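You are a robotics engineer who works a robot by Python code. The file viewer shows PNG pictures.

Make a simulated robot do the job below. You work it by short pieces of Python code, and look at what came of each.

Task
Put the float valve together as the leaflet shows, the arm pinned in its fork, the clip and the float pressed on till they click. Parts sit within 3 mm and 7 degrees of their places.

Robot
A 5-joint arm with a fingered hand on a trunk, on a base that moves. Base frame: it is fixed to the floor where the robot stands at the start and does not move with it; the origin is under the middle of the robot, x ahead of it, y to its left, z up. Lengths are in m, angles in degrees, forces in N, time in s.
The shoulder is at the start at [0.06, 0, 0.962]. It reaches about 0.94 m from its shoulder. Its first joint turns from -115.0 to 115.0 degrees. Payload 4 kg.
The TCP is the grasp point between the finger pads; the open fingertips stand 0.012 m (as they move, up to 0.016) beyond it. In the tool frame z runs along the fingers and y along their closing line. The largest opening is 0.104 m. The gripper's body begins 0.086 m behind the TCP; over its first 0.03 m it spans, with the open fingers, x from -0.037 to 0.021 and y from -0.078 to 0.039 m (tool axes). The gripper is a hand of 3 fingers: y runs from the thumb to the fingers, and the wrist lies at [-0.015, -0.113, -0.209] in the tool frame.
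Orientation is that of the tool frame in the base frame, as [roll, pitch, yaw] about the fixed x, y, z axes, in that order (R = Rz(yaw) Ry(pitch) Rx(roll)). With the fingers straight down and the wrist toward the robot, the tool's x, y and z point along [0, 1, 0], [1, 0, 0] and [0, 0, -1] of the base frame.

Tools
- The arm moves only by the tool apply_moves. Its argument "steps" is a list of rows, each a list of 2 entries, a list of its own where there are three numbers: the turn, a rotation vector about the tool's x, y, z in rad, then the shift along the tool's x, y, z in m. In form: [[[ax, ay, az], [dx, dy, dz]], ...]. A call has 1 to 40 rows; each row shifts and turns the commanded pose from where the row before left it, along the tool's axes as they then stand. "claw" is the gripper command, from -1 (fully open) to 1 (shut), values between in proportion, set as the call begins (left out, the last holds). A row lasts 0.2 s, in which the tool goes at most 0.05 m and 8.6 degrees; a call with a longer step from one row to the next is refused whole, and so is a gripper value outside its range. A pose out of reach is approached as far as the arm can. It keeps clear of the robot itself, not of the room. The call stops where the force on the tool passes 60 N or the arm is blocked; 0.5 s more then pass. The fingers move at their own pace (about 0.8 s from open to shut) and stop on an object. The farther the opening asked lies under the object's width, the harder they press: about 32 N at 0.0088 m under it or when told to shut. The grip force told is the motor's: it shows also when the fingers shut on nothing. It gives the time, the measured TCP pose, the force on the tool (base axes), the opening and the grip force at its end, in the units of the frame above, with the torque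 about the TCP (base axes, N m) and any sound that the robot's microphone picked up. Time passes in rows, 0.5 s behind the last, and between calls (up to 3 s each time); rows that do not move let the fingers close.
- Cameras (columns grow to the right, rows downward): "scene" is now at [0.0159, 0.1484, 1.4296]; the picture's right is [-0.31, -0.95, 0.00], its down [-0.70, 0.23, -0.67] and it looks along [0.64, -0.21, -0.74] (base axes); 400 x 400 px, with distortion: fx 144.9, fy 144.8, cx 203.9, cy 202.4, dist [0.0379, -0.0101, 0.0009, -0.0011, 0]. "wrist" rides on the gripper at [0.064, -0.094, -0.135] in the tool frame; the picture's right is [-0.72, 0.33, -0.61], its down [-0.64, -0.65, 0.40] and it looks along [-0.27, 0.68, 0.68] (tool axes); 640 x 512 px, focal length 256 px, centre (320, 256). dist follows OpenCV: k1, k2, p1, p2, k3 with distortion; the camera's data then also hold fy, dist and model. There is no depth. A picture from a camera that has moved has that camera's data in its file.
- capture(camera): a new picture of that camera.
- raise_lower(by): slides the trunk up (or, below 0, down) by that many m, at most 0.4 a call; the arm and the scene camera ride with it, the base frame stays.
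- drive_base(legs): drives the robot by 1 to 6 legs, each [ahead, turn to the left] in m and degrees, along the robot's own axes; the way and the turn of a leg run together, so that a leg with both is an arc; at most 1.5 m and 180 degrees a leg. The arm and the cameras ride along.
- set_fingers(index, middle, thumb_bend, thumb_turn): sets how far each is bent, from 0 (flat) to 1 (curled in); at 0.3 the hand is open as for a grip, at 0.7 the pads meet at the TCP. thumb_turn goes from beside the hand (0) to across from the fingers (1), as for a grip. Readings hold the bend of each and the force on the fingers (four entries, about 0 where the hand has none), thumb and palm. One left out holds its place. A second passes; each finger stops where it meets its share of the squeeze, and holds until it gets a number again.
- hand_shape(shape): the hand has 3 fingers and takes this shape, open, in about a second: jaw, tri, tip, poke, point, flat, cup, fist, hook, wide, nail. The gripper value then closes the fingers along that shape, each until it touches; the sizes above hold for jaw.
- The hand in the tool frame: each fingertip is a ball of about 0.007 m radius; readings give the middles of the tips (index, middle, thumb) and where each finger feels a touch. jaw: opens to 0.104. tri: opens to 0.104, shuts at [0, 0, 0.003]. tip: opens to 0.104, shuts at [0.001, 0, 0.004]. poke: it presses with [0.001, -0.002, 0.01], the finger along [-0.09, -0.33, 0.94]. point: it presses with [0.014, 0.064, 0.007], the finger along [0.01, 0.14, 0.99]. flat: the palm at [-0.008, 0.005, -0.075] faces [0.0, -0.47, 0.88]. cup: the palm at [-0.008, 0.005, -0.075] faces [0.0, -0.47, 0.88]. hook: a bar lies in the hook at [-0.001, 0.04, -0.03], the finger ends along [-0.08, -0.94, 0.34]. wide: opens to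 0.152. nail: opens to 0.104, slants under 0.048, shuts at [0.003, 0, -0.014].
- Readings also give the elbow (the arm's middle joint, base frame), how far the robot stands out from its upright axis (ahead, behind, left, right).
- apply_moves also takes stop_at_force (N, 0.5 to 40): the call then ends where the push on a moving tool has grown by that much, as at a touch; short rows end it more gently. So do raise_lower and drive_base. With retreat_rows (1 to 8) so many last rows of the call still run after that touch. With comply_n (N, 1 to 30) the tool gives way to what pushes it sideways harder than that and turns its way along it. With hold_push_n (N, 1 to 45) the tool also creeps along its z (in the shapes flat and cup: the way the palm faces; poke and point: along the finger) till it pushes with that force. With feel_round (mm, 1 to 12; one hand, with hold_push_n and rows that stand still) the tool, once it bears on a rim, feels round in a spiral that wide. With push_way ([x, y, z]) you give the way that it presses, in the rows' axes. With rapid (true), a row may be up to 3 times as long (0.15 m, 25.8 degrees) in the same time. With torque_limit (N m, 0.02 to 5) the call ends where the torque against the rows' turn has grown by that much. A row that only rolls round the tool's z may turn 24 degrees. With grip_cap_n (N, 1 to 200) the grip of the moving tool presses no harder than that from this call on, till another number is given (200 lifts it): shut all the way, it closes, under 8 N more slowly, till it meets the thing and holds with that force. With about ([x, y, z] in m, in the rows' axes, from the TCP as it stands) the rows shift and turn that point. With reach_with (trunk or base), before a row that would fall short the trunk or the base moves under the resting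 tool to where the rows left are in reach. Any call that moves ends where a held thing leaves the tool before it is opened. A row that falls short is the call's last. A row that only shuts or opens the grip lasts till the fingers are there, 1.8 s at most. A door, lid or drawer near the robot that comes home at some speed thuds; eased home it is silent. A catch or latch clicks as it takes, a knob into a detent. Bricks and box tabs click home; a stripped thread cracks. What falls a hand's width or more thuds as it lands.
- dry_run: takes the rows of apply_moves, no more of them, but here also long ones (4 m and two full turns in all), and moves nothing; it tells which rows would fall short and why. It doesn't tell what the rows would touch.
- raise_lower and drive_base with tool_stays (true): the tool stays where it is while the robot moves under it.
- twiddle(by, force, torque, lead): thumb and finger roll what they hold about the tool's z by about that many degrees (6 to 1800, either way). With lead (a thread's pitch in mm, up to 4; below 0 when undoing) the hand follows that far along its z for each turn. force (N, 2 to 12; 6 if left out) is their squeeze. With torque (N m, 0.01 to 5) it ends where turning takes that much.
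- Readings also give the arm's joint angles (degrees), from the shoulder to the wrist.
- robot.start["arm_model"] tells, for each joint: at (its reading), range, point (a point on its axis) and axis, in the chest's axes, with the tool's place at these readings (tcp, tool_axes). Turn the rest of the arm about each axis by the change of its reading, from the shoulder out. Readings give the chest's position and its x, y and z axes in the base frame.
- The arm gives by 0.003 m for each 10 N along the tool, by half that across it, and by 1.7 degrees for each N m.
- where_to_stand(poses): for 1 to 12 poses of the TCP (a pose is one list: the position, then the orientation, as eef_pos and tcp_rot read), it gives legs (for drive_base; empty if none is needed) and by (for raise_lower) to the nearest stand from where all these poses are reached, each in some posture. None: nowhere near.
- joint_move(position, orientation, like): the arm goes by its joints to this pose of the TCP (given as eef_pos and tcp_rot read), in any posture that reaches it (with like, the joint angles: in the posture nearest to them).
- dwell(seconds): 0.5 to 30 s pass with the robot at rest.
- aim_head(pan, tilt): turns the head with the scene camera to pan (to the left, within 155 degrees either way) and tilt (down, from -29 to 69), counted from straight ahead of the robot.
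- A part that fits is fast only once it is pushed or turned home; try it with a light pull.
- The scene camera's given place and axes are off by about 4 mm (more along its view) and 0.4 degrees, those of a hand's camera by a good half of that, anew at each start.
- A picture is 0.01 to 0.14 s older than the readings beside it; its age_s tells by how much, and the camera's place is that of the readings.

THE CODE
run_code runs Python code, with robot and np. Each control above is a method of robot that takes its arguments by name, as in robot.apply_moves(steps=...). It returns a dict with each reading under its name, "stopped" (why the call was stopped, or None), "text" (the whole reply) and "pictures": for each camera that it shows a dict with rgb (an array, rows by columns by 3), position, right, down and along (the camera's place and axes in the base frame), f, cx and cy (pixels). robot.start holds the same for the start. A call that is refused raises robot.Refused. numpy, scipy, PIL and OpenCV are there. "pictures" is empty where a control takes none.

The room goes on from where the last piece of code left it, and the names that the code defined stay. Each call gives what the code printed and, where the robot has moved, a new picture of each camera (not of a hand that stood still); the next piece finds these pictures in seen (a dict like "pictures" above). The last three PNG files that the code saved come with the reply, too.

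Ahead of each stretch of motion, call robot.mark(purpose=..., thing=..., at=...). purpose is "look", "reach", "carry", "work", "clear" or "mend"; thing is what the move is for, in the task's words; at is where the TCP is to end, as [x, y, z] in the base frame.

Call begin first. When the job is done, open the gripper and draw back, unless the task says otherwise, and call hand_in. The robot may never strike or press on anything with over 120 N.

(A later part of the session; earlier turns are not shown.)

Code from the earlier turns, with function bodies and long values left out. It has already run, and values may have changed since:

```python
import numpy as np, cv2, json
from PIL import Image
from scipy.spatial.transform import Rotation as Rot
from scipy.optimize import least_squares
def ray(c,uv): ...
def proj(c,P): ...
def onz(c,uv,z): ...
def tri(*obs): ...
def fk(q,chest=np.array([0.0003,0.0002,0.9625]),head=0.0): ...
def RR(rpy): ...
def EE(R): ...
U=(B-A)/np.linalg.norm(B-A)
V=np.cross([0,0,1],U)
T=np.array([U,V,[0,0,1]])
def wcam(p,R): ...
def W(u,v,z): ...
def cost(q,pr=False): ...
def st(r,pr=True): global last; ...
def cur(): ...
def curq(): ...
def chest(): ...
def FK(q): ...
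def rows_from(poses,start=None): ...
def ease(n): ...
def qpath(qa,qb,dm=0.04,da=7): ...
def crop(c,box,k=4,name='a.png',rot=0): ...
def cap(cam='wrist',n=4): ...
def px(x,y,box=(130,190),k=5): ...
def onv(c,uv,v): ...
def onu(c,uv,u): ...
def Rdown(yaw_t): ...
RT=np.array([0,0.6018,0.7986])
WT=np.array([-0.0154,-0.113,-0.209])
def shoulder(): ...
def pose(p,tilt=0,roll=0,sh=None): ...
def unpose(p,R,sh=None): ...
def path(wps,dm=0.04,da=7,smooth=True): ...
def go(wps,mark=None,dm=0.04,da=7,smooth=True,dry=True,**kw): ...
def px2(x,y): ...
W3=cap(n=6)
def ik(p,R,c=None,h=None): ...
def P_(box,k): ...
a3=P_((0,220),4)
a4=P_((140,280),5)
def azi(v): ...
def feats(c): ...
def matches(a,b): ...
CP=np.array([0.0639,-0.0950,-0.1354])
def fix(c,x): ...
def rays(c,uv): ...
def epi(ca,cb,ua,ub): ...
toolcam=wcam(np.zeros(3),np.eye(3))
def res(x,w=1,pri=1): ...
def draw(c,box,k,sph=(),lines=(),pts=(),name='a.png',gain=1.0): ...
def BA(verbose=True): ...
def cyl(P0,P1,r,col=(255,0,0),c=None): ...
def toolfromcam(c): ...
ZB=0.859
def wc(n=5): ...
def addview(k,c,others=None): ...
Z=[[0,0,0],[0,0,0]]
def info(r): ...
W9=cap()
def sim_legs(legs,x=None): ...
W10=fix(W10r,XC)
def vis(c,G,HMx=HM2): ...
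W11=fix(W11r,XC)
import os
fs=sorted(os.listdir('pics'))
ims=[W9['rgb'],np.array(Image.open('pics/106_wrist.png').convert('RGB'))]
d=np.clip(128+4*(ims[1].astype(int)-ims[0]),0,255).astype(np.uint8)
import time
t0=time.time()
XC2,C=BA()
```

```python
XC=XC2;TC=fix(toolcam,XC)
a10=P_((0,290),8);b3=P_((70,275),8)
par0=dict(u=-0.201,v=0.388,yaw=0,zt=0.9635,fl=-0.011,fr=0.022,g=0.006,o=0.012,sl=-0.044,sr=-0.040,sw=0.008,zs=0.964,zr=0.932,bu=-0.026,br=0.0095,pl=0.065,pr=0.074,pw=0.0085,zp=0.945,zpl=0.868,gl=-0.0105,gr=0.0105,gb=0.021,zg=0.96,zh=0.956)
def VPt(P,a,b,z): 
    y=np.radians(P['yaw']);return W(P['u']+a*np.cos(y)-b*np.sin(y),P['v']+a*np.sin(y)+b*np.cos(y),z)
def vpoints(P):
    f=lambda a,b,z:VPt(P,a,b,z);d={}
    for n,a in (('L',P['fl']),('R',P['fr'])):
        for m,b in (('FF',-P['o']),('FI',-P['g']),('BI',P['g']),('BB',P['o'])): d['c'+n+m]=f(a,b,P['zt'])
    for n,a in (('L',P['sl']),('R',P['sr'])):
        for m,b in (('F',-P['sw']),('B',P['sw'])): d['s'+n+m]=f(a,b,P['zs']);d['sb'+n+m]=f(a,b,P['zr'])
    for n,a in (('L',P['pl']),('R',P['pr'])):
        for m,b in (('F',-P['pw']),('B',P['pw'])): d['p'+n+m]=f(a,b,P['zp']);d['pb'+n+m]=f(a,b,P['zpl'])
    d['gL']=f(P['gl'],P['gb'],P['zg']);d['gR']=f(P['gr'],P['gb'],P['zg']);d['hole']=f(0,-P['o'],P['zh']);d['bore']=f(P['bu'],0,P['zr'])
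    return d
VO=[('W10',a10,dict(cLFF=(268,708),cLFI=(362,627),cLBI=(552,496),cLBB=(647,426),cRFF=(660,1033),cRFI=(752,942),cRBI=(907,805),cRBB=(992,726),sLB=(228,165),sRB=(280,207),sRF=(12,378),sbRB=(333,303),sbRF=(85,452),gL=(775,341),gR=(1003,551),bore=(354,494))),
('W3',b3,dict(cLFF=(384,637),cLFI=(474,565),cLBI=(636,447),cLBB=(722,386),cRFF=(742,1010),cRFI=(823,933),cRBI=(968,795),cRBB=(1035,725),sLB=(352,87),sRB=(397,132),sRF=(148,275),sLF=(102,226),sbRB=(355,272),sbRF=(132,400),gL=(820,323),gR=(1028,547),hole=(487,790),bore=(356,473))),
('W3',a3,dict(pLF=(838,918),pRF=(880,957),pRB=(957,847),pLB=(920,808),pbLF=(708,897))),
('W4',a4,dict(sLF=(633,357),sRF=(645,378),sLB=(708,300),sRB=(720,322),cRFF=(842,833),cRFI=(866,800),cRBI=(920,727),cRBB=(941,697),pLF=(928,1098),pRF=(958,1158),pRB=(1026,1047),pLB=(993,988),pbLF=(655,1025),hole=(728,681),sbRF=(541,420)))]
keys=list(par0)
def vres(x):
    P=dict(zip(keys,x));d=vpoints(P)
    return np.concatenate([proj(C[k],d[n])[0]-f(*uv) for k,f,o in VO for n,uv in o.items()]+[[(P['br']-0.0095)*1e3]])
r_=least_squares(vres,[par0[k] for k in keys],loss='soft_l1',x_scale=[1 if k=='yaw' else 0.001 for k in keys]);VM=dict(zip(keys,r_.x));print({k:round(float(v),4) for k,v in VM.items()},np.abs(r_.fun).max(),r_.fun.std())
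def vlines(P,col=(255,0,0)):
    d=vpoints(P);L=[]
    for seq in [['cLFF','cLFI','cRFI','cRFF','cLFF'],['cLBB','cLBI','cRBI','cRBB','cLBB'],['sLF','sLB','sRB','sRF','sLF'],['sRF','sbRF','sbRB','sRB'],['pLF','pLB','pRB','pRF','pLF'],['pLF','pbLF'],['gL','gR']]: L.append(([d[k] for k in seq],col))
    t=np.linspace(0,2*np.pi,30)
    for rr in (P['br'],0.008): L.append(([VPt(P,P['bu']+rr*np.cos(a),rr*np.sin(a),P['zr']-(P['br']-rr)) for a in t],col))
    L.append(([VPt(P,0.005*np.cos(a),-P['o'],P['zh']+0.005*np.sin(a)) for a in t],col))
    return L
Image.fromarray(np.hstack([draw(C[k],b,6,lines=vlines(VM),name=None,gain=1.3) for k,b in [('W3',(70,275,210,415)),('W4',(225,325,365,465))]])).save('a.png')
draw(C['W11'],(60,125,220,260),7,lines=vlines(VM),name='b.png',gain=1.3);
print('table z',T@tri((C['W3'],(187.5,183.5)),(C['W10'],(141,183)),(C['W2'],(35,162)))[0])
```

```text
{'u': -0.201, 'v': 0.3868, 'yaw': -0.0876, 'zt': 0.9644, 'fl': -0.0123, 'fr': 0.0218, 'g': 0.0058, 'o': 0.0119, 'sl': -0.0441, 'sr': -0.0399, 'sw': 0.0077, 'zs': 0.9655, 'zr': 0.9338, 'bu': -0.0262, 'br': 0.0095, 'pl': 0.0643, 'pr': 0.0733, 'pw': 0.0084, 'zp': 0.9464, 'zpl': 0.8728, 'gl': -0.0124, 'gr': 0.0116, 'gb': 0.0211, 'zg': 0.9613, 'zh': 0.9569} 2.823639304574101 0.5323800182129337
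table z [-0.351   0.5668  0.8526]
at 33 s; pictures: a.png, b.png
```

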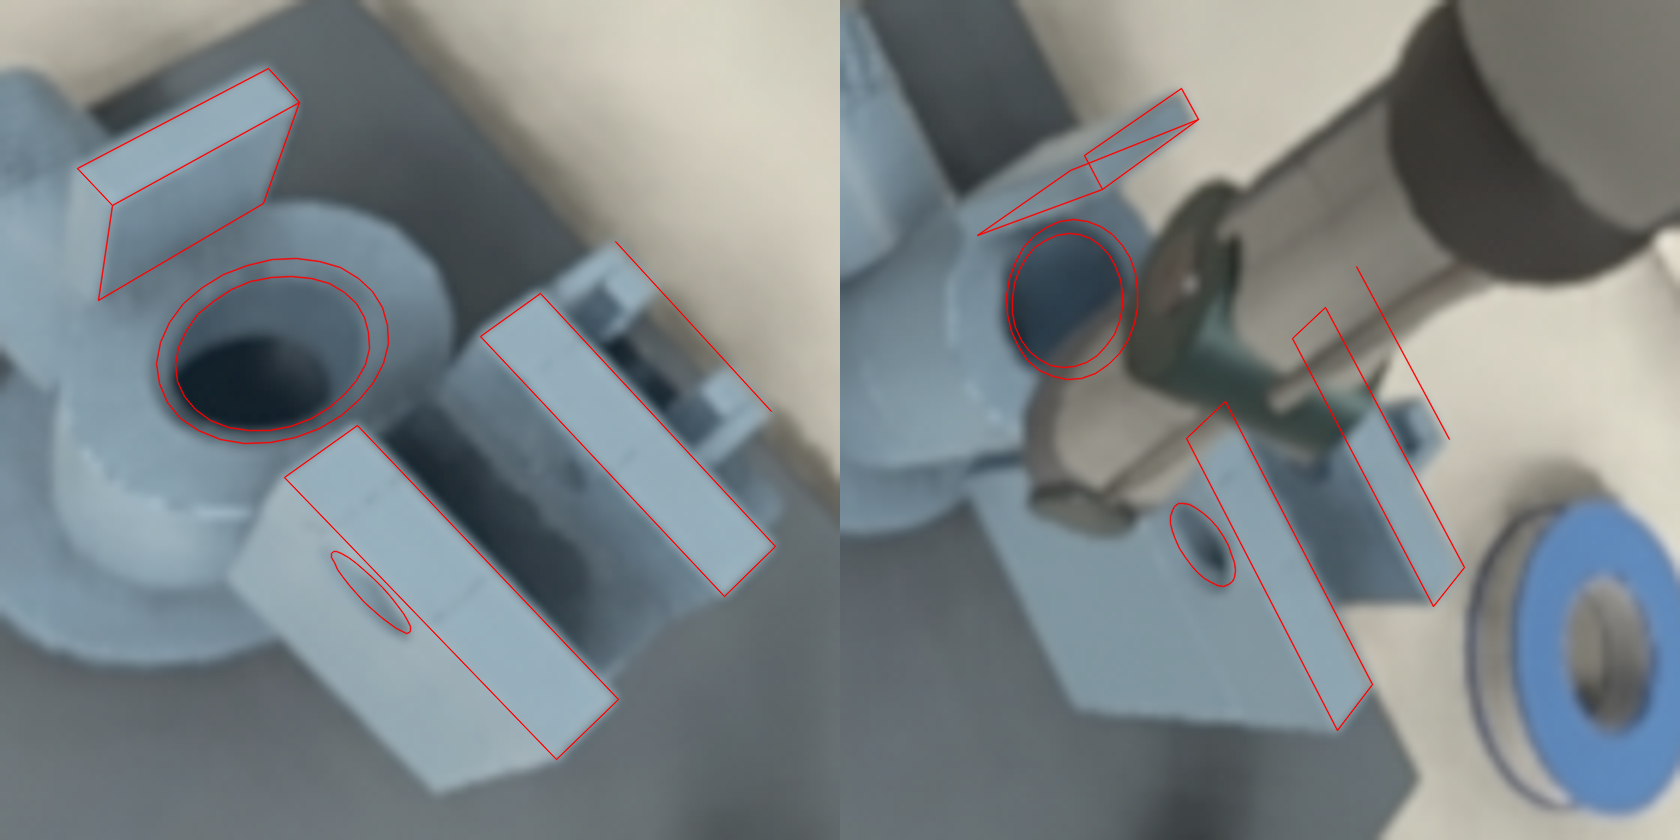

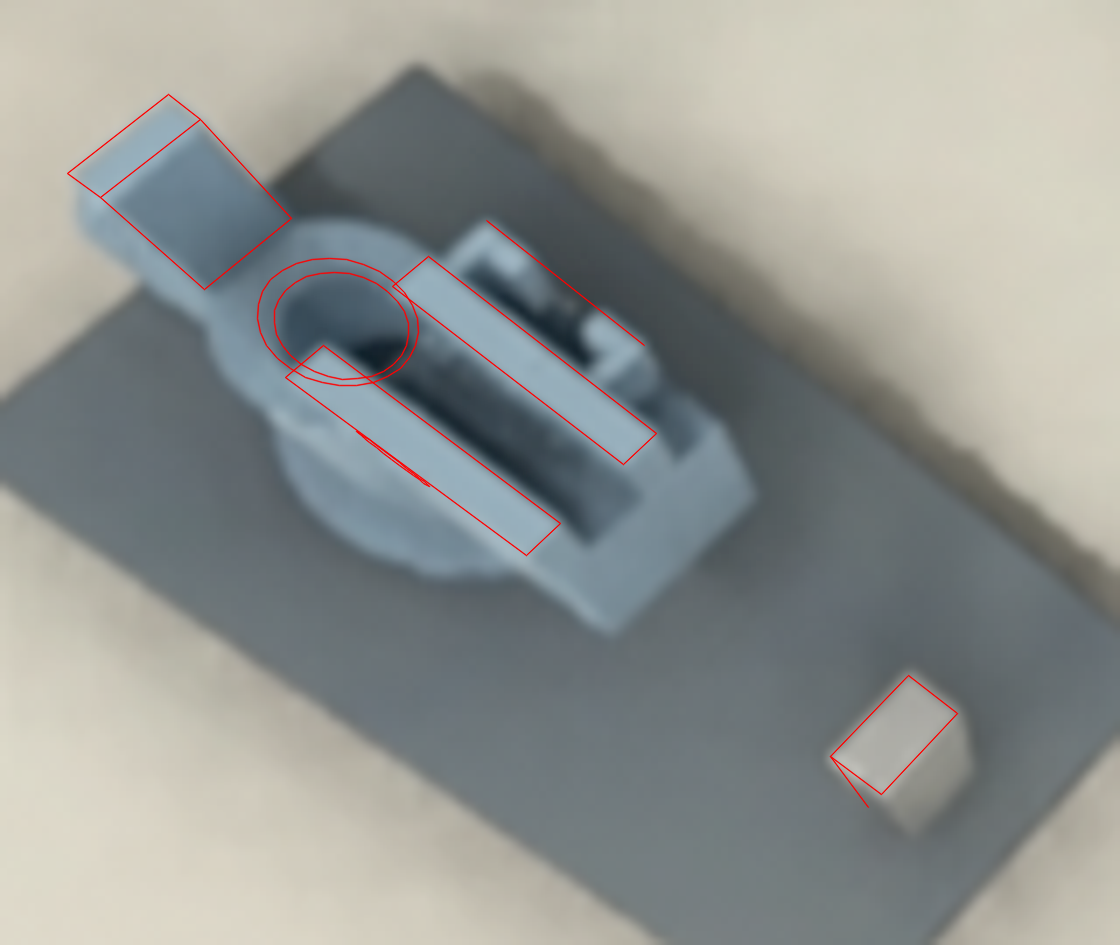

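```python
robot.mark(purpose='mend',thing='plunger',at=W(-0.25,0.125,1.095).tolist())
r=st(robot.drive_base(legs=[[-0.21,0],[0,43.3],[0.125,0]]));print(r['text'])
c_,h_=chest();print(T@c_,h_+azi(np.array([1,0,0])),T@shoulder())
```

```text
t 37.5 stop None pos [0.2668, 0.0813, 1.0944] uvz [-0.2499  0.124   1.0944] rot [-152.9, 0.9, 85.1] F [0.4, -0.1, 0.4] Tq [0.01, 0.0, 0.0] open 0.0409 grip 0.0 q [52.4, -8.9, 100.0, 79.0, -4.8] chest [-0.119, 0.0855, 0.9621]
time: 37.5
eef_pos: [0.2668, 0.0813, 1.0944]
tcp_rot: [-152.9, 0.9, 85.1]
ft_force: [0.4, -0.1, 0.4]
ft_torque: [0.01, 0.0, 0.0]
opening: 0.0409
grip_force: 0.0
shape: tip
bend: [0.54, 0.93, 0.55, 1.0]
finger forces: [0.0, 0.1, 0.1, 0.1, 0.1, 0.1]
fingertips: [[0.0002, 0.0276, 0.0039], [-0.009, -0.0041, -0.0482], [0.0007, -0.0291, 0.0031]]
joint angles: [52.4, -8.9, 0.0, 100.0, 0.0, 79.0, -4.8]
elbow: [-0.0899, 0.1318, 1.3015]
trunk travel left (down, up): [-0.475, 0.515]
robot x, y, heading: [-0.119, 0.0867, 42.7]
stands out: [0.346, 0.286, 0.326, 0.337]
chest position: [-0.119, 0.0855, 0.9621]
chest axes: [[0.7339, 0.6793, -0.0006], [-0.6793, 0.7339, 0.0], [0.0005, 0.0005, 1.0]]
head pan, tilt: [-74.9, 42.1]
[ 0.0279 -0.1439  0.9621] 179.45469812663768 [-0.0321 -0.1433  0.9621]
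at 37 s; pictures: scene, wrist
```

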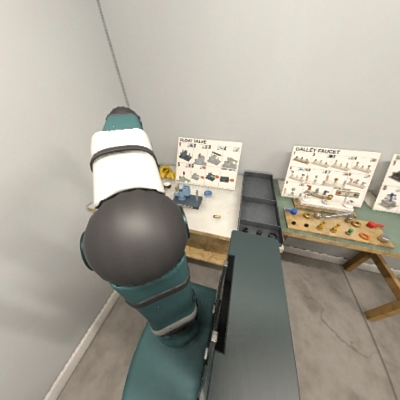

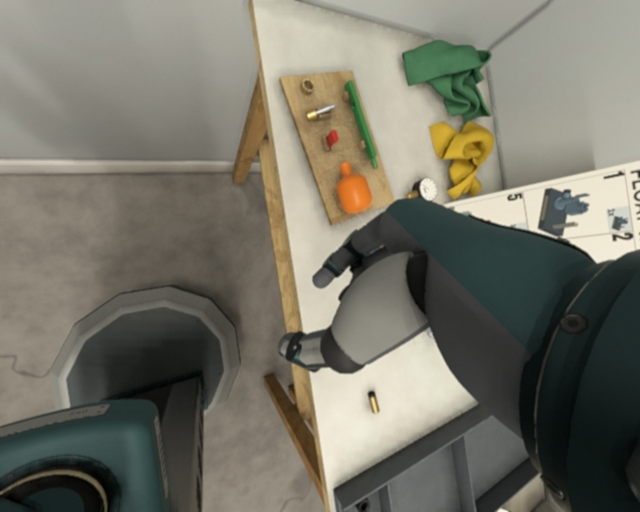

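```python
W12r=cap(n=5);W12=fix(W12r,XC)
Image.fromarray(np.hstack([np.array(Image.fromarray(c['rgb'][b[1]:b[3],b[0]:b[2]]).resize((720,720),Image.BICUBIC)) for c,b in ((W11,(215,319,251,355)),(W12,(356,384,392,420)))])).save('a.png')
print('board corners',[T@onz(W12,uv,ZB) for uv in [(281,77),(353,71)]],[T@onz(C['W5'],uv,ZB) for uv in [(113,216),(249,202)]])
def solve(p,conds,x0,sh=None):
    r=least_squares(lambda x:conds(pose(p,x[0],x[1],sh)[1]),x0);return r.x
ap=W(-np.cos(np.radians(6)),-np.sin(np.radians(6)),0)
pp=W(0.005,0.308,0.862)
for x0 in ([-70,165],[-70,-165]):
    x=solve(pp,lambda R:[R[:,1]@ap,R[2,1]],x0);p,R=pose(pp,*x);print(x,(T@R).T,R.T@ap,ik(p,R))
```

```text
board corners [array([-0.5835,  0.2209,  0.859 ]), array([-0.6157,  0.3675,  0.859 ])] [array([-0.5853,  0.2196,  0.859 ]), array([-0.6167,  0.3657,  0.859 ])]
[-74.6366 167.7632] [[ 0.9861  0.1036 -0.1295]
 [ 0.1045 -0.9945 -0.    ]
 [-0.1288 -0.0135 -0.9916]] [-0.9916  0.      0.1295] [  93.2   37.7   80.8   99.1 -192.3]
[ -74.6366 -192.2502] [[ 0.9861  0.1036 -0.1295]
 [ 0.1045 -0.9945 -0.    ]
 [-0.1288 -0.0135 -0.9916]] [-0.9916  0.      0.1295] [  93.2   37.7   80.8   99.1 -192.3]
at 37 s; pictures: a.png
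```

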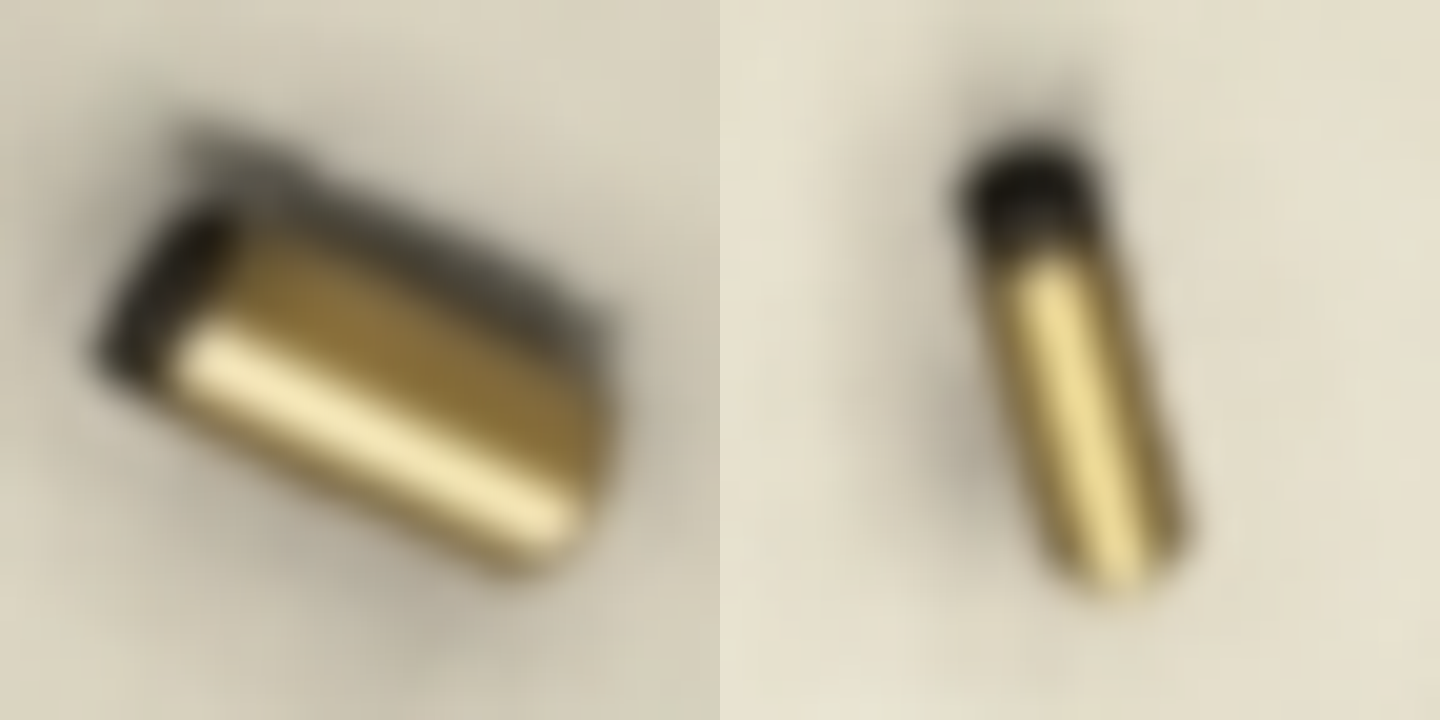

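```python
c11=P_((215,319),20);c12=P_((356-36,384),20)
E0,e=tri((W11,c11(165,288)),(W12,c12(1028,188)));E1,e1=tri((W11,c11(572,478)),(W12,c12(1116,540)));print(T@E0,e,T@E1,e1,azi(E1-E0),np.linalg.norm(E1-E0))
at=np.array([-0.9916,0,0.1295])
def ik(p,R,c=None,h=None,roll=0):
    if c is None: c,h=chest()
    def f(q):
        a,b,_=fk(q,c,h);return np.r_[(a-p)*10,Rot.from_matrix(b.T@R).as_rotvec()]
    r=least_squares(f,[80,20,100,20,roll]);return r.x.round(1)
for v in (0.31,0.36,0.40):
    pp=W(0.0,v,0.878)
    x=solve(pp,lambda R:(R@at)[:2],[45,90]);p,R=pose(pp,*x);q=ik(p,R,roll=90);print(x,(T@R).T,q,[T@a for a in FK(q)[2][2:]],T@(p+R@CP))
robot.mark(purpose='mend',thing='plunger',at=W(0.005,0.308,0.93).tolist())
r=st(robot.hand_shape(shape='tri'));info(r)
```

```text
[-0.0136  0.3047  0.8529] [array([-0.1, -0.2]), array([-0. ,  0.2])] [0.0204 0.3087 0.8528] [array([0.1, 0.2]), array([ 0. , -0.2])] 6.603862988891904 0.03420031832108164
[47.0633 85.5092] [[-0.0326  0.1253  0.9916]
 [ 0.9679  0.2515  0.    ]
 [-0.2494  0.9597 -0.1295]] [ 98.7  27.6 154.1 -85.6  86.5] [array([-0.0015,  0.0447,  1.2456]), array([0.0028, 0.071 , 0.8899]), array([0.014 , 0.1397, 0.8824])] [-0.0603  0.1642  0.9589]
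[47.0633 85.5092] [[-0.0634  0.1129  0.9916]
 [ 0.8718  0.4898  0.    ]
 [-0.4857  0.8645 -0.1295]] [ 97.2  29.2 145.6 -78.9  85.5] [array([-0.0054,  0.0532,  1.2401]), array([0.004 , 0.1218, 0.8903]), array([0.0133, 0.1907, 0.883 ])] [-0.0211  0.2036  0.9589]
[47.0633 85.5092] [[-0.0647  0.1122  0.9916]
 [ 0.8661  0.4998  0.    ]
 [-0.4956  0.8588 -0.1295]] [ 96.7  31.3 138.5 -73.9  85.5] [array([-0.0058,  0.0634,  1.2327]), array([0.0068, 0.1621, 0.8902]), array([0.0155, 0.2311, 0.8829])] [-0.0193  0.2434  0.9589]
t 38.4 stop None pos [0.2659, 0.0797, 1.0955] uvz [-0.2481  0.1245  1.0955] rot [-152.8, 0.8, 85.1] F [-0.1, 0.1, -0.2] Tq [0.01, 0.0, -0.01] open 0.1014 grip 0.0 q [52.4, -8.9, 100.0, 79.0, -4.8] chest [-0.1198, 0.0851, 0.963]
{'bend': [0.3, 0.34, 0.3, 0.97], 'finger forces': [0.1, 0.0, 0.1, 0.0, 0.1, 0.0], 'fingertips': [[0.0097, 0.0582, 0.0029], [-0.0101, 0.0531, 0.0036], [-0.0002, -0.059, 0.0014]]}
at 38 s; pictures: scene, wrist
```

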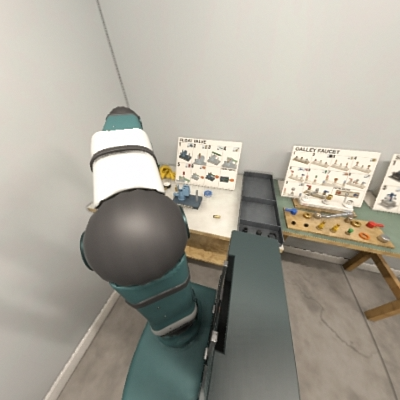

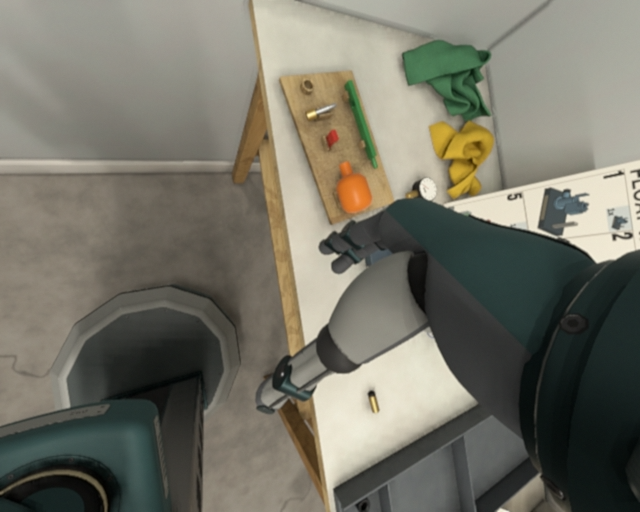

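```python
ZT=0.851
E0=onz(W11,c11(165,288),ZT+.0073);E1=onz(W11,c11(572,478),ZT+.0073);print(T@E0,T@E1)
ap=(E0-E1)/np.linalg.norm(E0-E1)
pp=E1+ap*0.012;pp[2]=0.915
x=solve(pp,lambda R:[R[:,1]@ap,R[2,1]],[-74,167]);print(x,T@pp)
r=go([(W(-.11,.24,1.06),-48,75),(W(pp@U,pp@V,0.975),-71,152),(pp,x[0],x[1])],('mend','plunger'),da=7.5,claw=0.3);info(r)
W13r=cap(n=5);W13=fix(W13r,XC)
crop(W13,(230,260,350,380),8)
```

```text
[-0.0143  0.3054  0.8583] [0.0186 0.3096 0.8583]
[-74.8768 165.6633] [0.0067 0.3081 0.915 ]
t 45.9 stop None pos [0.2068, -0.2277, 0.9134] uvz [0.0058 0.3075 0.9134] rot [179.9, 8.7, -129.5] F [-0.1, 0.8, -0.2] Tq [-0.02, 0.0, 0.02] open 0.0368 grip 0.0 q [93.4, 34.8, 76.9, 106.2, 165.8] chest [-0.1199, 0.0851, 0.963]
 rows 35 err mm [-0.9 -0.5 -1.6] deg [-0.1  0.   0.2]
{'bend': [0.56, 0.56, 0.55, 1.0], 'finger forces': [0.1, 0.0, 0.0, 0.1, 0.0, 0.0], 'fingertips': [[0.009, 0.0246, 0.0044], [-0.009, 0.0247, 0.0042], [-0.0005, -0.0267, 0.0026]]}
at 46 s; pictures: scene, wrist, a.png
```

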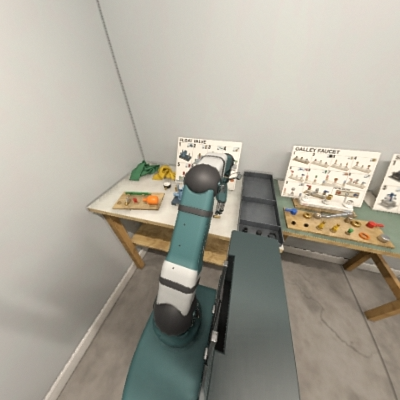

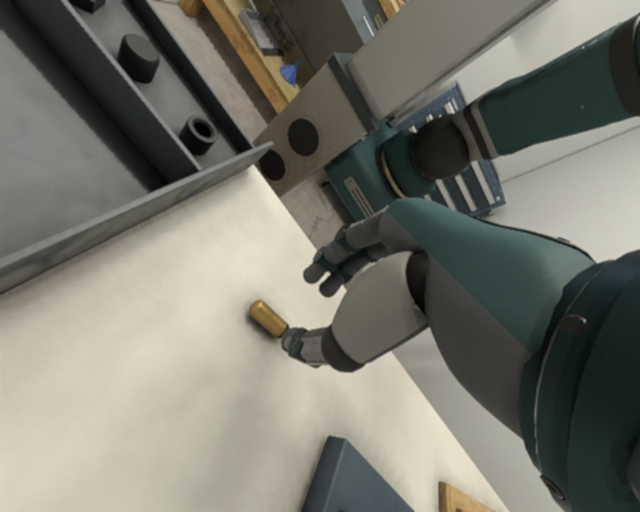

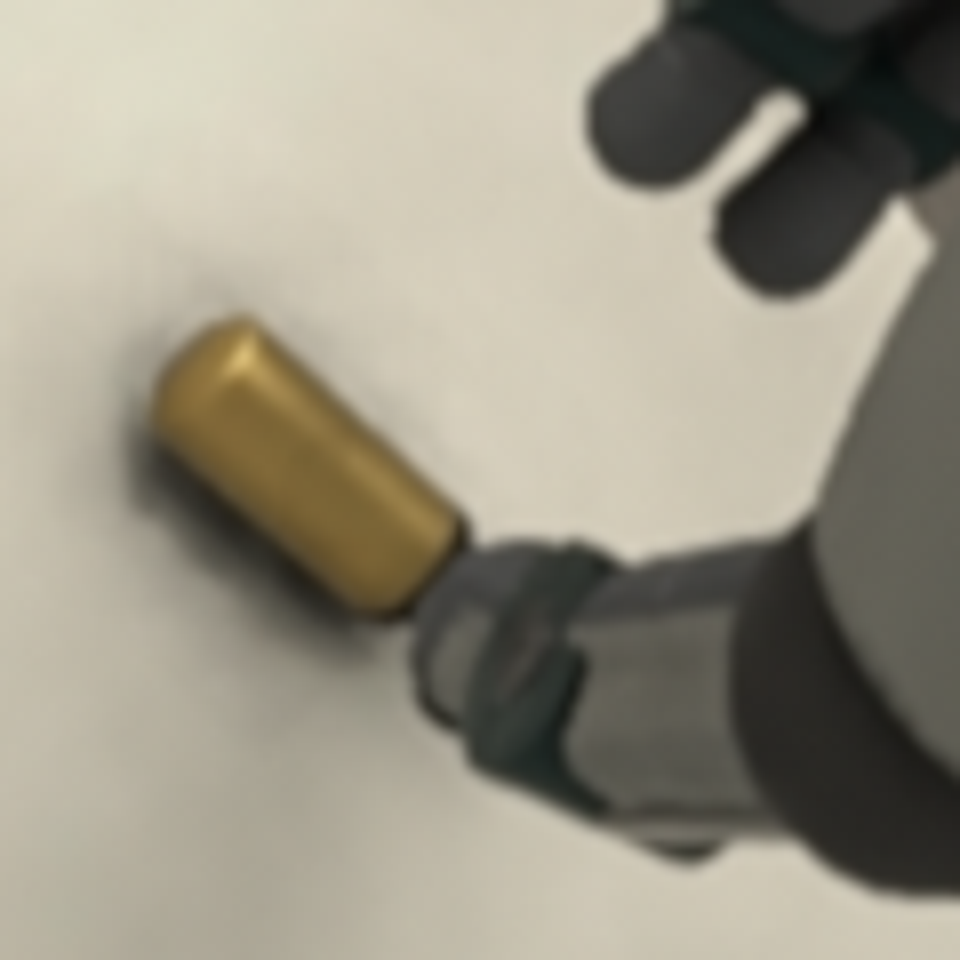

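```python
a13=P_((230,260),8)
E1,e=tri((W11,c11(565,475)),(W12,c12(1114,535)),(W13,a13(212,380)));E0,e0=tri((W11,c11(190,300)),(W12,c12(1032,205)),(W13,a13(405,556)))
print(T@E1,e,T@E0,e0,azi(E1-E0))
Image.fromarray(np.hstack([draw(c,b,12,lines=cyl(E0,E1,0.0072,c=c),name=None,gain=1.2) for c,b in [(W11,(208,312,258,362)),(W12,(349,377,399,427)),(W13,(244,294,294,344))]])).save('a.png')
for z in (0.853,0.856,0.859): print([T@onz(W13,a13(*a),z) for a in [(212,380),(405,556)]])
```

```text
[0.0177 0.3069 0.8576] [array([-1.4,  1.3]), array([0.7, 0.2]), array([-2. ,  1.5])] [-0.0128  0.3034  0.8564] [array([-1.3,  0.9]), array([0.4, 0.9]), array([-1.5,  2.3])] 6.634924586802247
[array([0.0157, 0.302 , 0.853 ]), array([-0.0145,  0.2987,  0.853 ])]
[array([0.0167, 0.3038, 0.856 ]), array([-0.013 ,  0.3006,  0.856 ])]
[array([0.0177, 0.3055, 0.859 ]), array([-0.0115,  0.3024,  0.859 ])]
at 46 s; pictures: a.png
```

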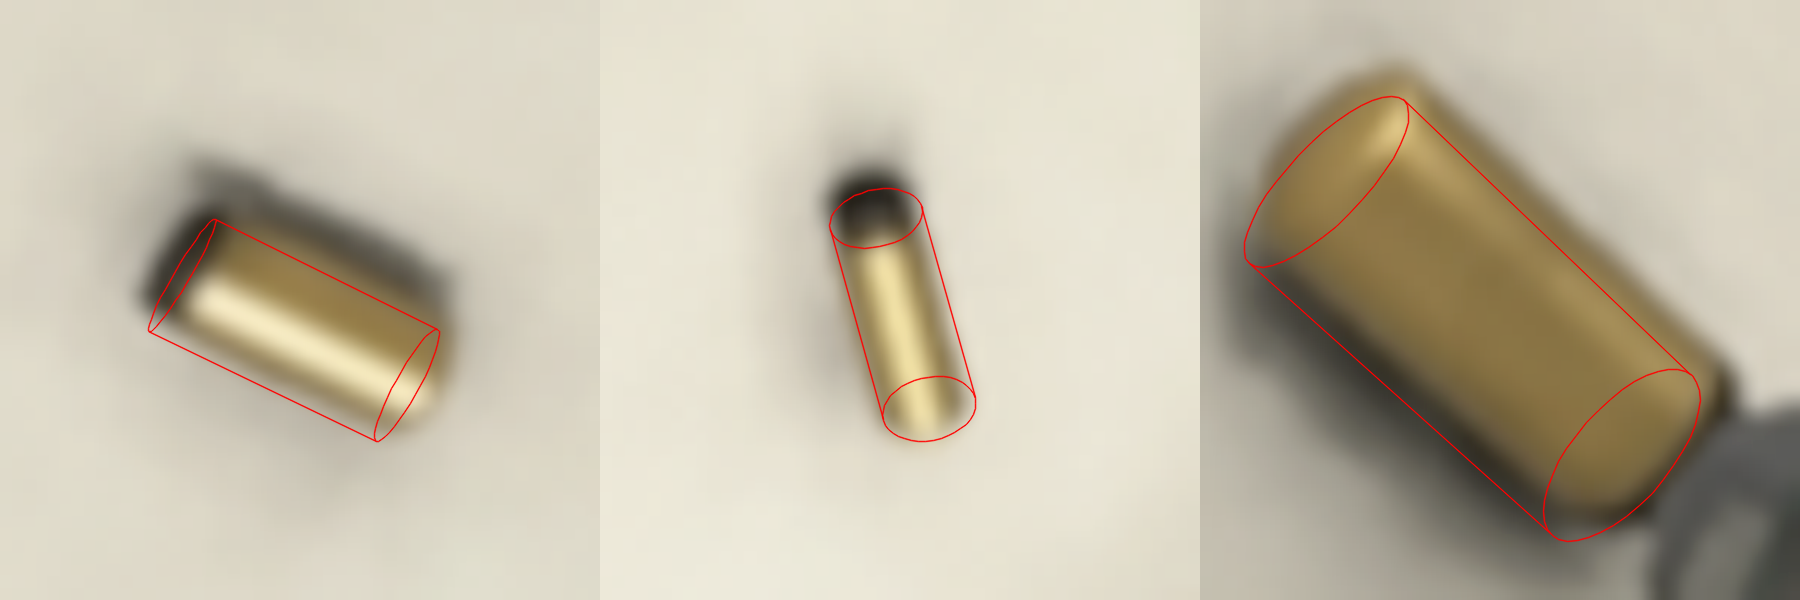

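```python
pp=W(0.0058,0.3030,0.872)
x=solve(pp,lambda R:[R[:,1]@ap,R[2,1]],[-74,167])
def unpose(p,R,sh=None):
    q=curq();r=least_squares(lambda x:Rot.from_matrix(pose(p,x[0],x[1],sh)[1].T@R).as_rotvec(),[143-q[1]-q[2]-q[3],q[4]])
    return r.x[0],r.x[1],np.degrees(np.linalg.norm(r.fun))
r=go([(pp,x[0],x[1])],('mend','plunger'),dm=0.015)
def shift(dW,n=1):
    R=cur()[1];return [[[0,0,0],(R.T@np.array(dW)/n).tolist()]]*n
r=st(robot.apply_moves(steps=shift(W(0,0,-0.013),13),stop_at_force=3));info(r)
W14=cap()
crop(W14,(260,250,380,370),8)
print([onz(TC,uv,0.005) for uv in [(300,300)]])
```

```text
t 47.1 stop None pos [0.2057, -0.2245, 0.8738] uvz [0.0044 0.3045 0.8738] rot [179.9, 8.7, -129.4] F [-1.0, -0.1, 0.1] Tq [-0.02, 0.0, 0.0] open 0.0368 grip 0.1 q [93.3, 36.3, 81.1, 100.5, 165.8] chest [-0.1196, 0.0851, 0.963]
 rows 4 err mm [-1.4  1.5  1.8] deg [-0.1 -0.   0.1]
t 50.2 stop stopped in row 13: the force on the tool changed by as much as was asked; the commanded pose now lies on the row's line, as far along as the tool got pos [0.205, -0.2249, 0.8628] uvz [0.0052 0.3043 0.8628] rot [179.9, 8.7, -129.4] F [0.2, -1.7, 2.1] Tq [0.03, 0.05, 0.0] open 0.036 grip 0.1 q [93.5, 37.1, 81.5, 99.4, 165.7] chest [-0.1198, 0.085, 0.963]
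{'bend': [0.56, 0.56, 0.55, 1.0], 'finger forces': [2.5, 0.1, 0.0, 0.1, 0.0, 0.0], 'fingertips': [[0.009, 0.0246, 0.0044], [-0.009, 0.0247, 0.0042], [-0.0005, -0.0267, 0.0026]], 'touch': [[0.0133, 0.0262, 0.0121], None, None]}
[array([0.0078, 0.002 , 0.005 ])]
at 50 s; pictures: scene, wrist, a.png
```

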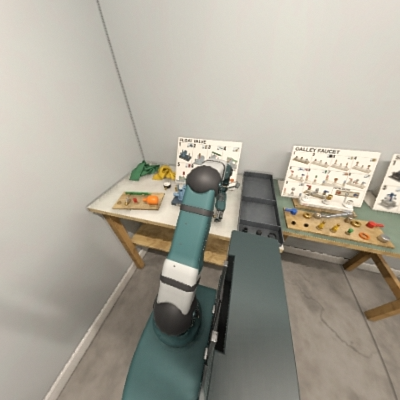

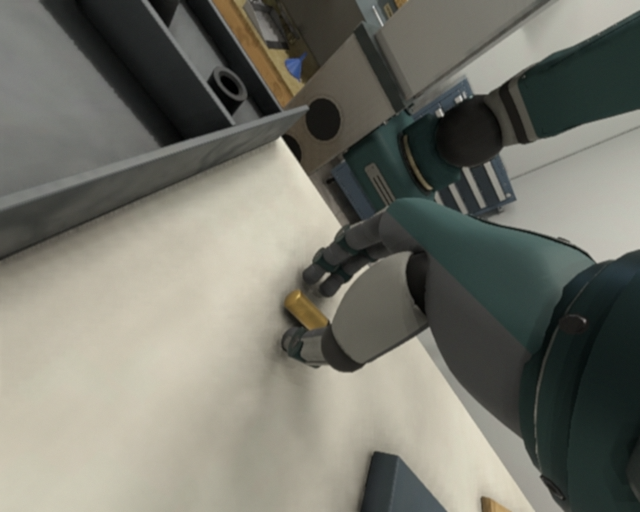

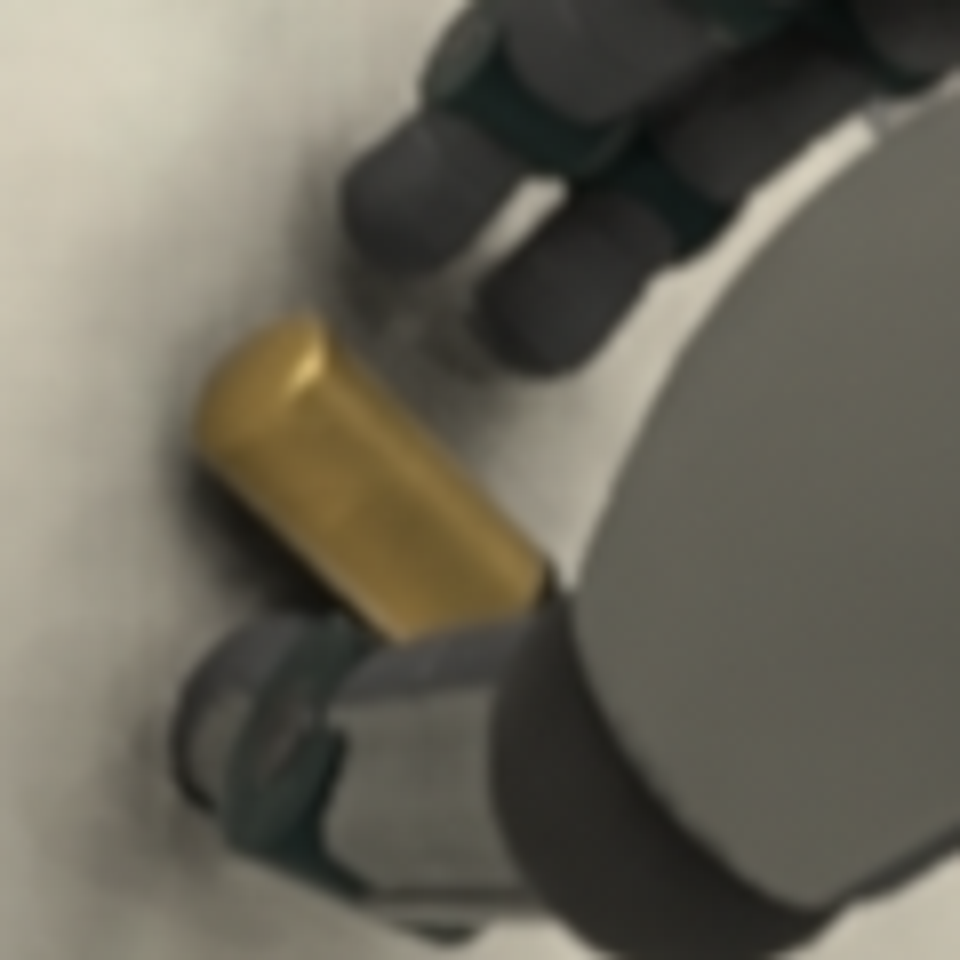

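```python
ZT=0.8495
a14=P_((260,250),8)
p,R=cur();tcw=fix(wcam(p,R),XC)
for a in [(272,392),(470,610)]: print(R.T@(onz(tcw,a14(*a),ZT+.0072)-p))
r=st(robot.apply_moves(steps=[Z]*7,claw=1,grip_cap_n=16));info(r)
W15=cap()
crop(W15,(260,250,380,370),8)
```

```text
[ 0.0124 -0.0009  0.0043]
[-0.0155 -0.003   0.0085]
t 52.5 stop None pos [0.2045, -0.2252, 0.8632] uvz [0.0058 0.3041 0.8632] rot [-180.0, 8.8, -129.4] F [1.3, 1.2, 3.5] Tq [-0.01, -0.04, -0.03] open 0.0059 grip 15.8 q [93.6, 37.0, 81.6, 99.3, 165.6] chest [-0.1197, 0.0852, 0.963]
{'bend': [0.67, 0.68, 0.66, 1.0], 'finger forces': [10.0, 6.0, 0.1, 0.0, 15.5, 0.1], 'fingertips': [[0.0102, 0.0086, 0.0054], [-0.0089, 0.0105, 0.0038], [-0.0012, -0.0131, 0.0034]], 'touch': [[0.0099, 0.0048, 0.0051], [-0.0089, 0.006, 0.0049], [0.0001, -0.0093, 0.0045]]}
at 53 s; pictures: scene, wrist, a.png
```

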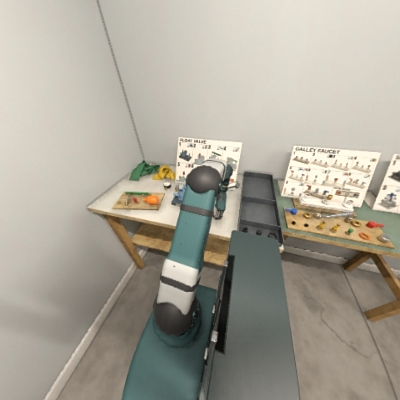

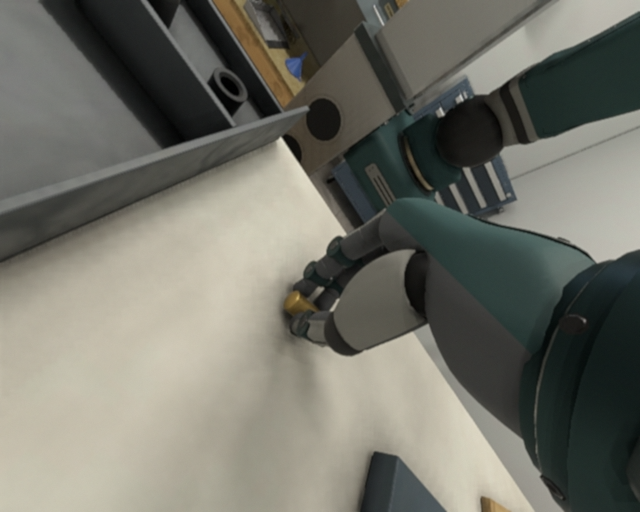

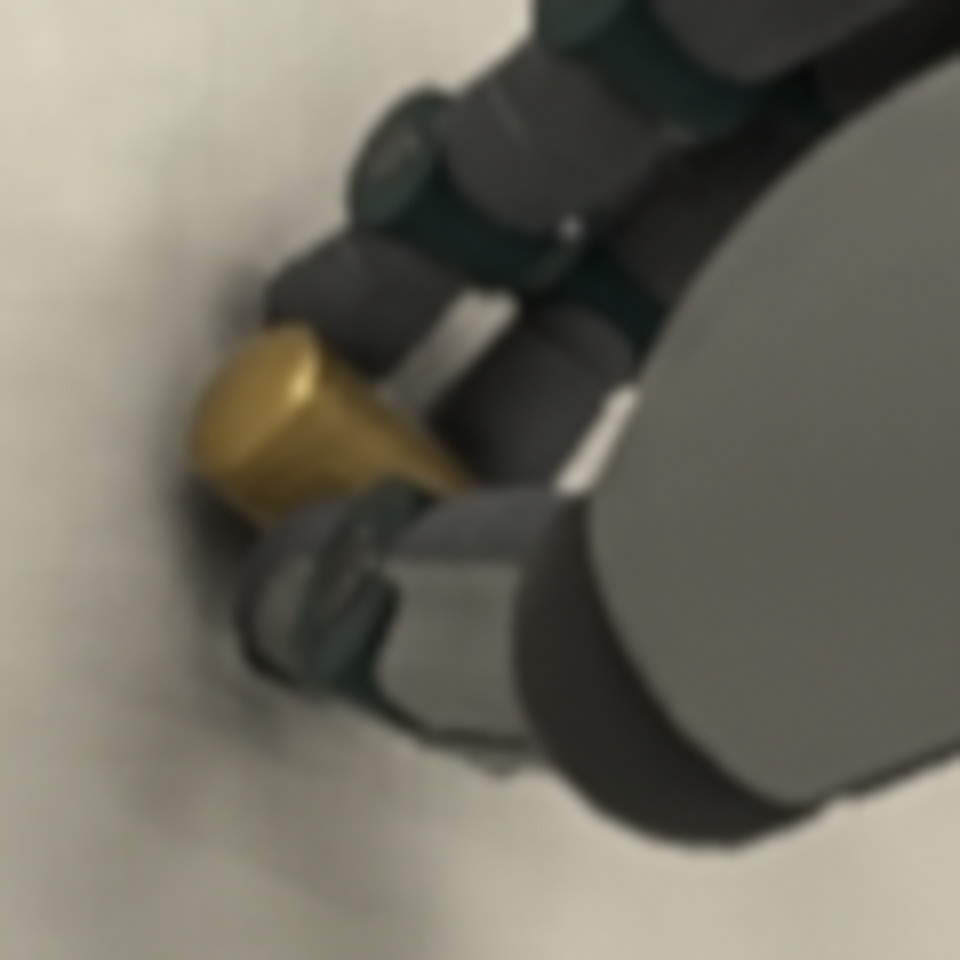

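```python
r=st(robot.apply_moves(steps=shift(W(0,0,0.024),5)));info(r)
W16=cap()
def ringp(P,a,r):
    e1=np.cross(a,[0.3,0.5,0.8]);e1/=np.linalg.norm(e1);e2=np.cross(a,e1);e2/=np.linalg.norm(e2);t=np.linspace(0,2*np.pi,40)[:,None];return P+r*(np.cos(t)*e1+np.sin(t)*e2)
A1=np.array([0.0126,-0.0018,0.0045]);at=np.array([-0.987,0.0,0.15])
Image.fromarray(np.hstack([draw(dict(TC,rgb=c['rgb']),(275,275,345,345),11,lines=cyl(A1,A1+at*0.031,0.007,c=TC),name=None,gain=1.4) for c in (W15,W16)])).save('a.png')
```

```text
t 53.8 stop None pos [0.2034, -0.226, 0.887] uvz [0.0071 0.304  0.887 ] rot [-180.0, 8.6, -129.3] F [0.2, 0.6, -0.6] Tq [-0.01, -0.02, -0.02] open 0.0057 grip 16.4 q [93.5, 35.6, 80.1, 102.2, 165.7] chest [-0.1197, 0.0851, 0.963]
{'bend': [0.67, 0.68, 0.67, 1.0], 'finger forces': [9.3, 5.5, 0.1, 0.0, 14.1, 0.0], 'fingertips': [[0.0096, 0.0097, 0.0048], [-0.0089, 0.0105, 0.0038], [0.0001, -0.0136, 0.0028]], 'touch': [[0.0079, 0.0047, 0.0045], [-0.0086, 0.0054, 0.0052], [-0.0001, -0.0088, 0.0058]]}
at 54 s; pictures: scene, wrist, a.png
```

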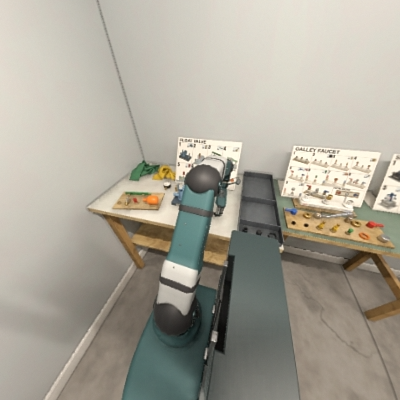

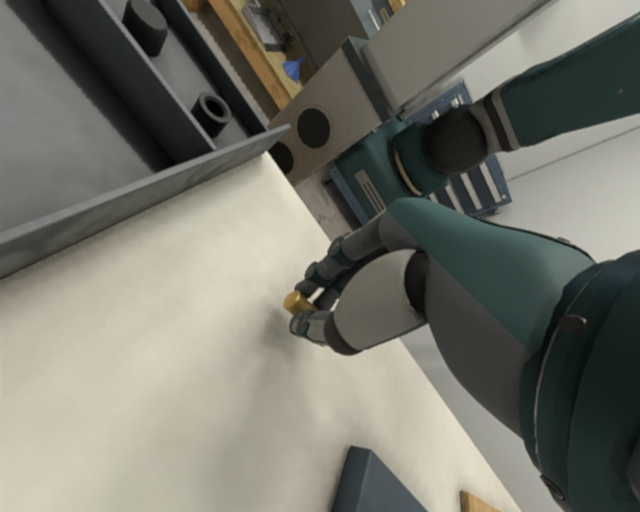

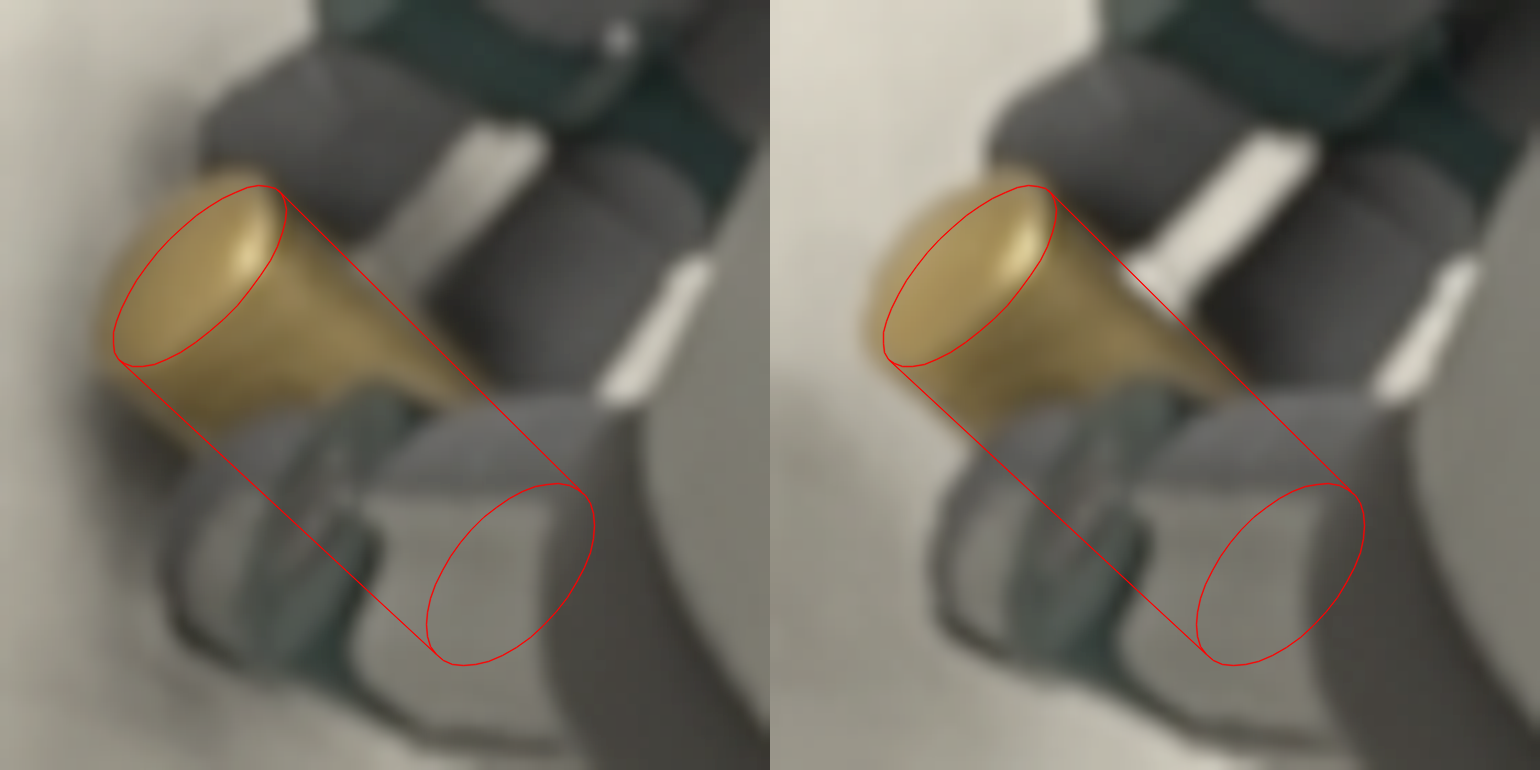

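```python
HP=[(np.array([x,y,z]),0.0) for x in (-0.037,0.021) for y in (-0.078,0.039) for z in (-0.086,-0.116)]+[(np.array([x,y,-0.05]),0.0) for x in (-0.028,0.024) for y in (-0.06,0.06)]
HP+=[(WT+RT*d,0.042) for d in (0.08,0.04,0,-0.04,-0.07)]+[(CP,0.035)]
def handpts(p,R): return [(T@(p+R@a),r) for a,r in HP]
def clear(ps):
    return [round(min([q[2]-r-ZT for q,r in handpts(p,R) if q[1]+r>0.185]),3) for p,R in ps]
at=np.array([-0.988,0.02,0.15]);at/=np.linalg.norm(at)
atl=Rot.from_rotvec([0,np.radians(7),0]).apply(at);print(atl)
ps_=W(0.0,0.385,0.882)
xs=solve(ps_,lambda R:(R@atl)[:2],[45,90]);print(xs,ik(*pose(ps_,*xs),roll=90))
wps=[(W(0.005,0.32,0.90),-45,140),(W(0.0,0.37,0.90),15,100),(ps_,xs[0],xs[1])]
ps=path(wps,0.02,4.5);print(len(ps),clear(ps));print(robot.dry_run(steps=rows_from(ps))['text'])
print([ik(p,R,roll=120) for p,R in ps[::5]])
print(np.array([q for q,r in handpts(*ps[-1])]).round(3))
```

```text
[-0.9628  0.02    0.2694]
[39.8668 81.3711] [ 96.8  23.5 141.6 -62.   81.4]
37 [np.float64(0.082), np.float64(0.081), np.float64(0.08), np.float64(0.078), np.float64(0.076), np.float64(0.075), np.float64(0.073), np.float64(0.071), np.float64(0.068), np.float64(0.066), np.float64(0.063), np.float64(0.06), np.float64(0.057), np.float64(0.054), np.float64(0.049), np.float64(0.045), np.float64(0.04), np.float64(0.036), np.float64(0.032), np.float64(0.028), np.float64(0.026), np.float64(0.023), np.float64(0.022), np.float64(0.021), np.float64(0.02), np.float64(0.02), np.float64(0.02), np.float64(0.021), np.float64(0.021), np.float64(0.02), np.float64(0.02), np.float64(0.019), np.float64(0.019), np.float64(0.018), np.float64(0.018), np.float64(0.018), np.float64(0.016)]
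every row is in reach
fingertips at the last pose, as now bent (base frame): [[0.269, -0.291, 0.889], [0.263, -0.289, 0.872], [0.271, -0.267, 0.882]]
[array([ 93.7,  34.5,  81.4, 100.4, 164.2]), array([ 94.4,  27.3,  89.2,  89.4, 154.8]), array([ 95.2,  18.2, 100.2,  72.5, 142.3]), array([ 95.8,   9.6, 113.6,  48.9, 128.7]), array([ 96.2,   4.7, 126.5,  20.1, 115.4]), array([ 96.4,   6. , 136. , -10.3, 102.6]), array([ 96.7,  13. , 140.9, -38. ,  91.2]), array([ 96.8,  22. , 141.7, -59. ,  82.6])]
[[-0.021  0.265  0.871]
 [-0.006  0.241  0.879]
 [ 0.08   0.325  0.869]
 [ 0.095  0.3    0.877]
 [-0.027  0.279  0.927]
 [-0.013  0.255  0.935]
 [ 0.073  0.339  0.925]
 [ 0.088  0.314  0.933]
 [-0.024  0.306  0.87 ]
 [ 0.08   0.367  0.867]
 [-0.03   0.319  0.92 ]
 [ 0.073  0.38   0.917]
 [ 0.017  0.228  0.908]
 [ 0.012  0.19   0.917]
 [ 0.007  0.151  0.926]
 [ 0.002  0.112  0.935]
 [-0.002  0.083  0.942]
 [-0.023  0.24   0.982]]
at 54 s; pictures: scene, wrist
```

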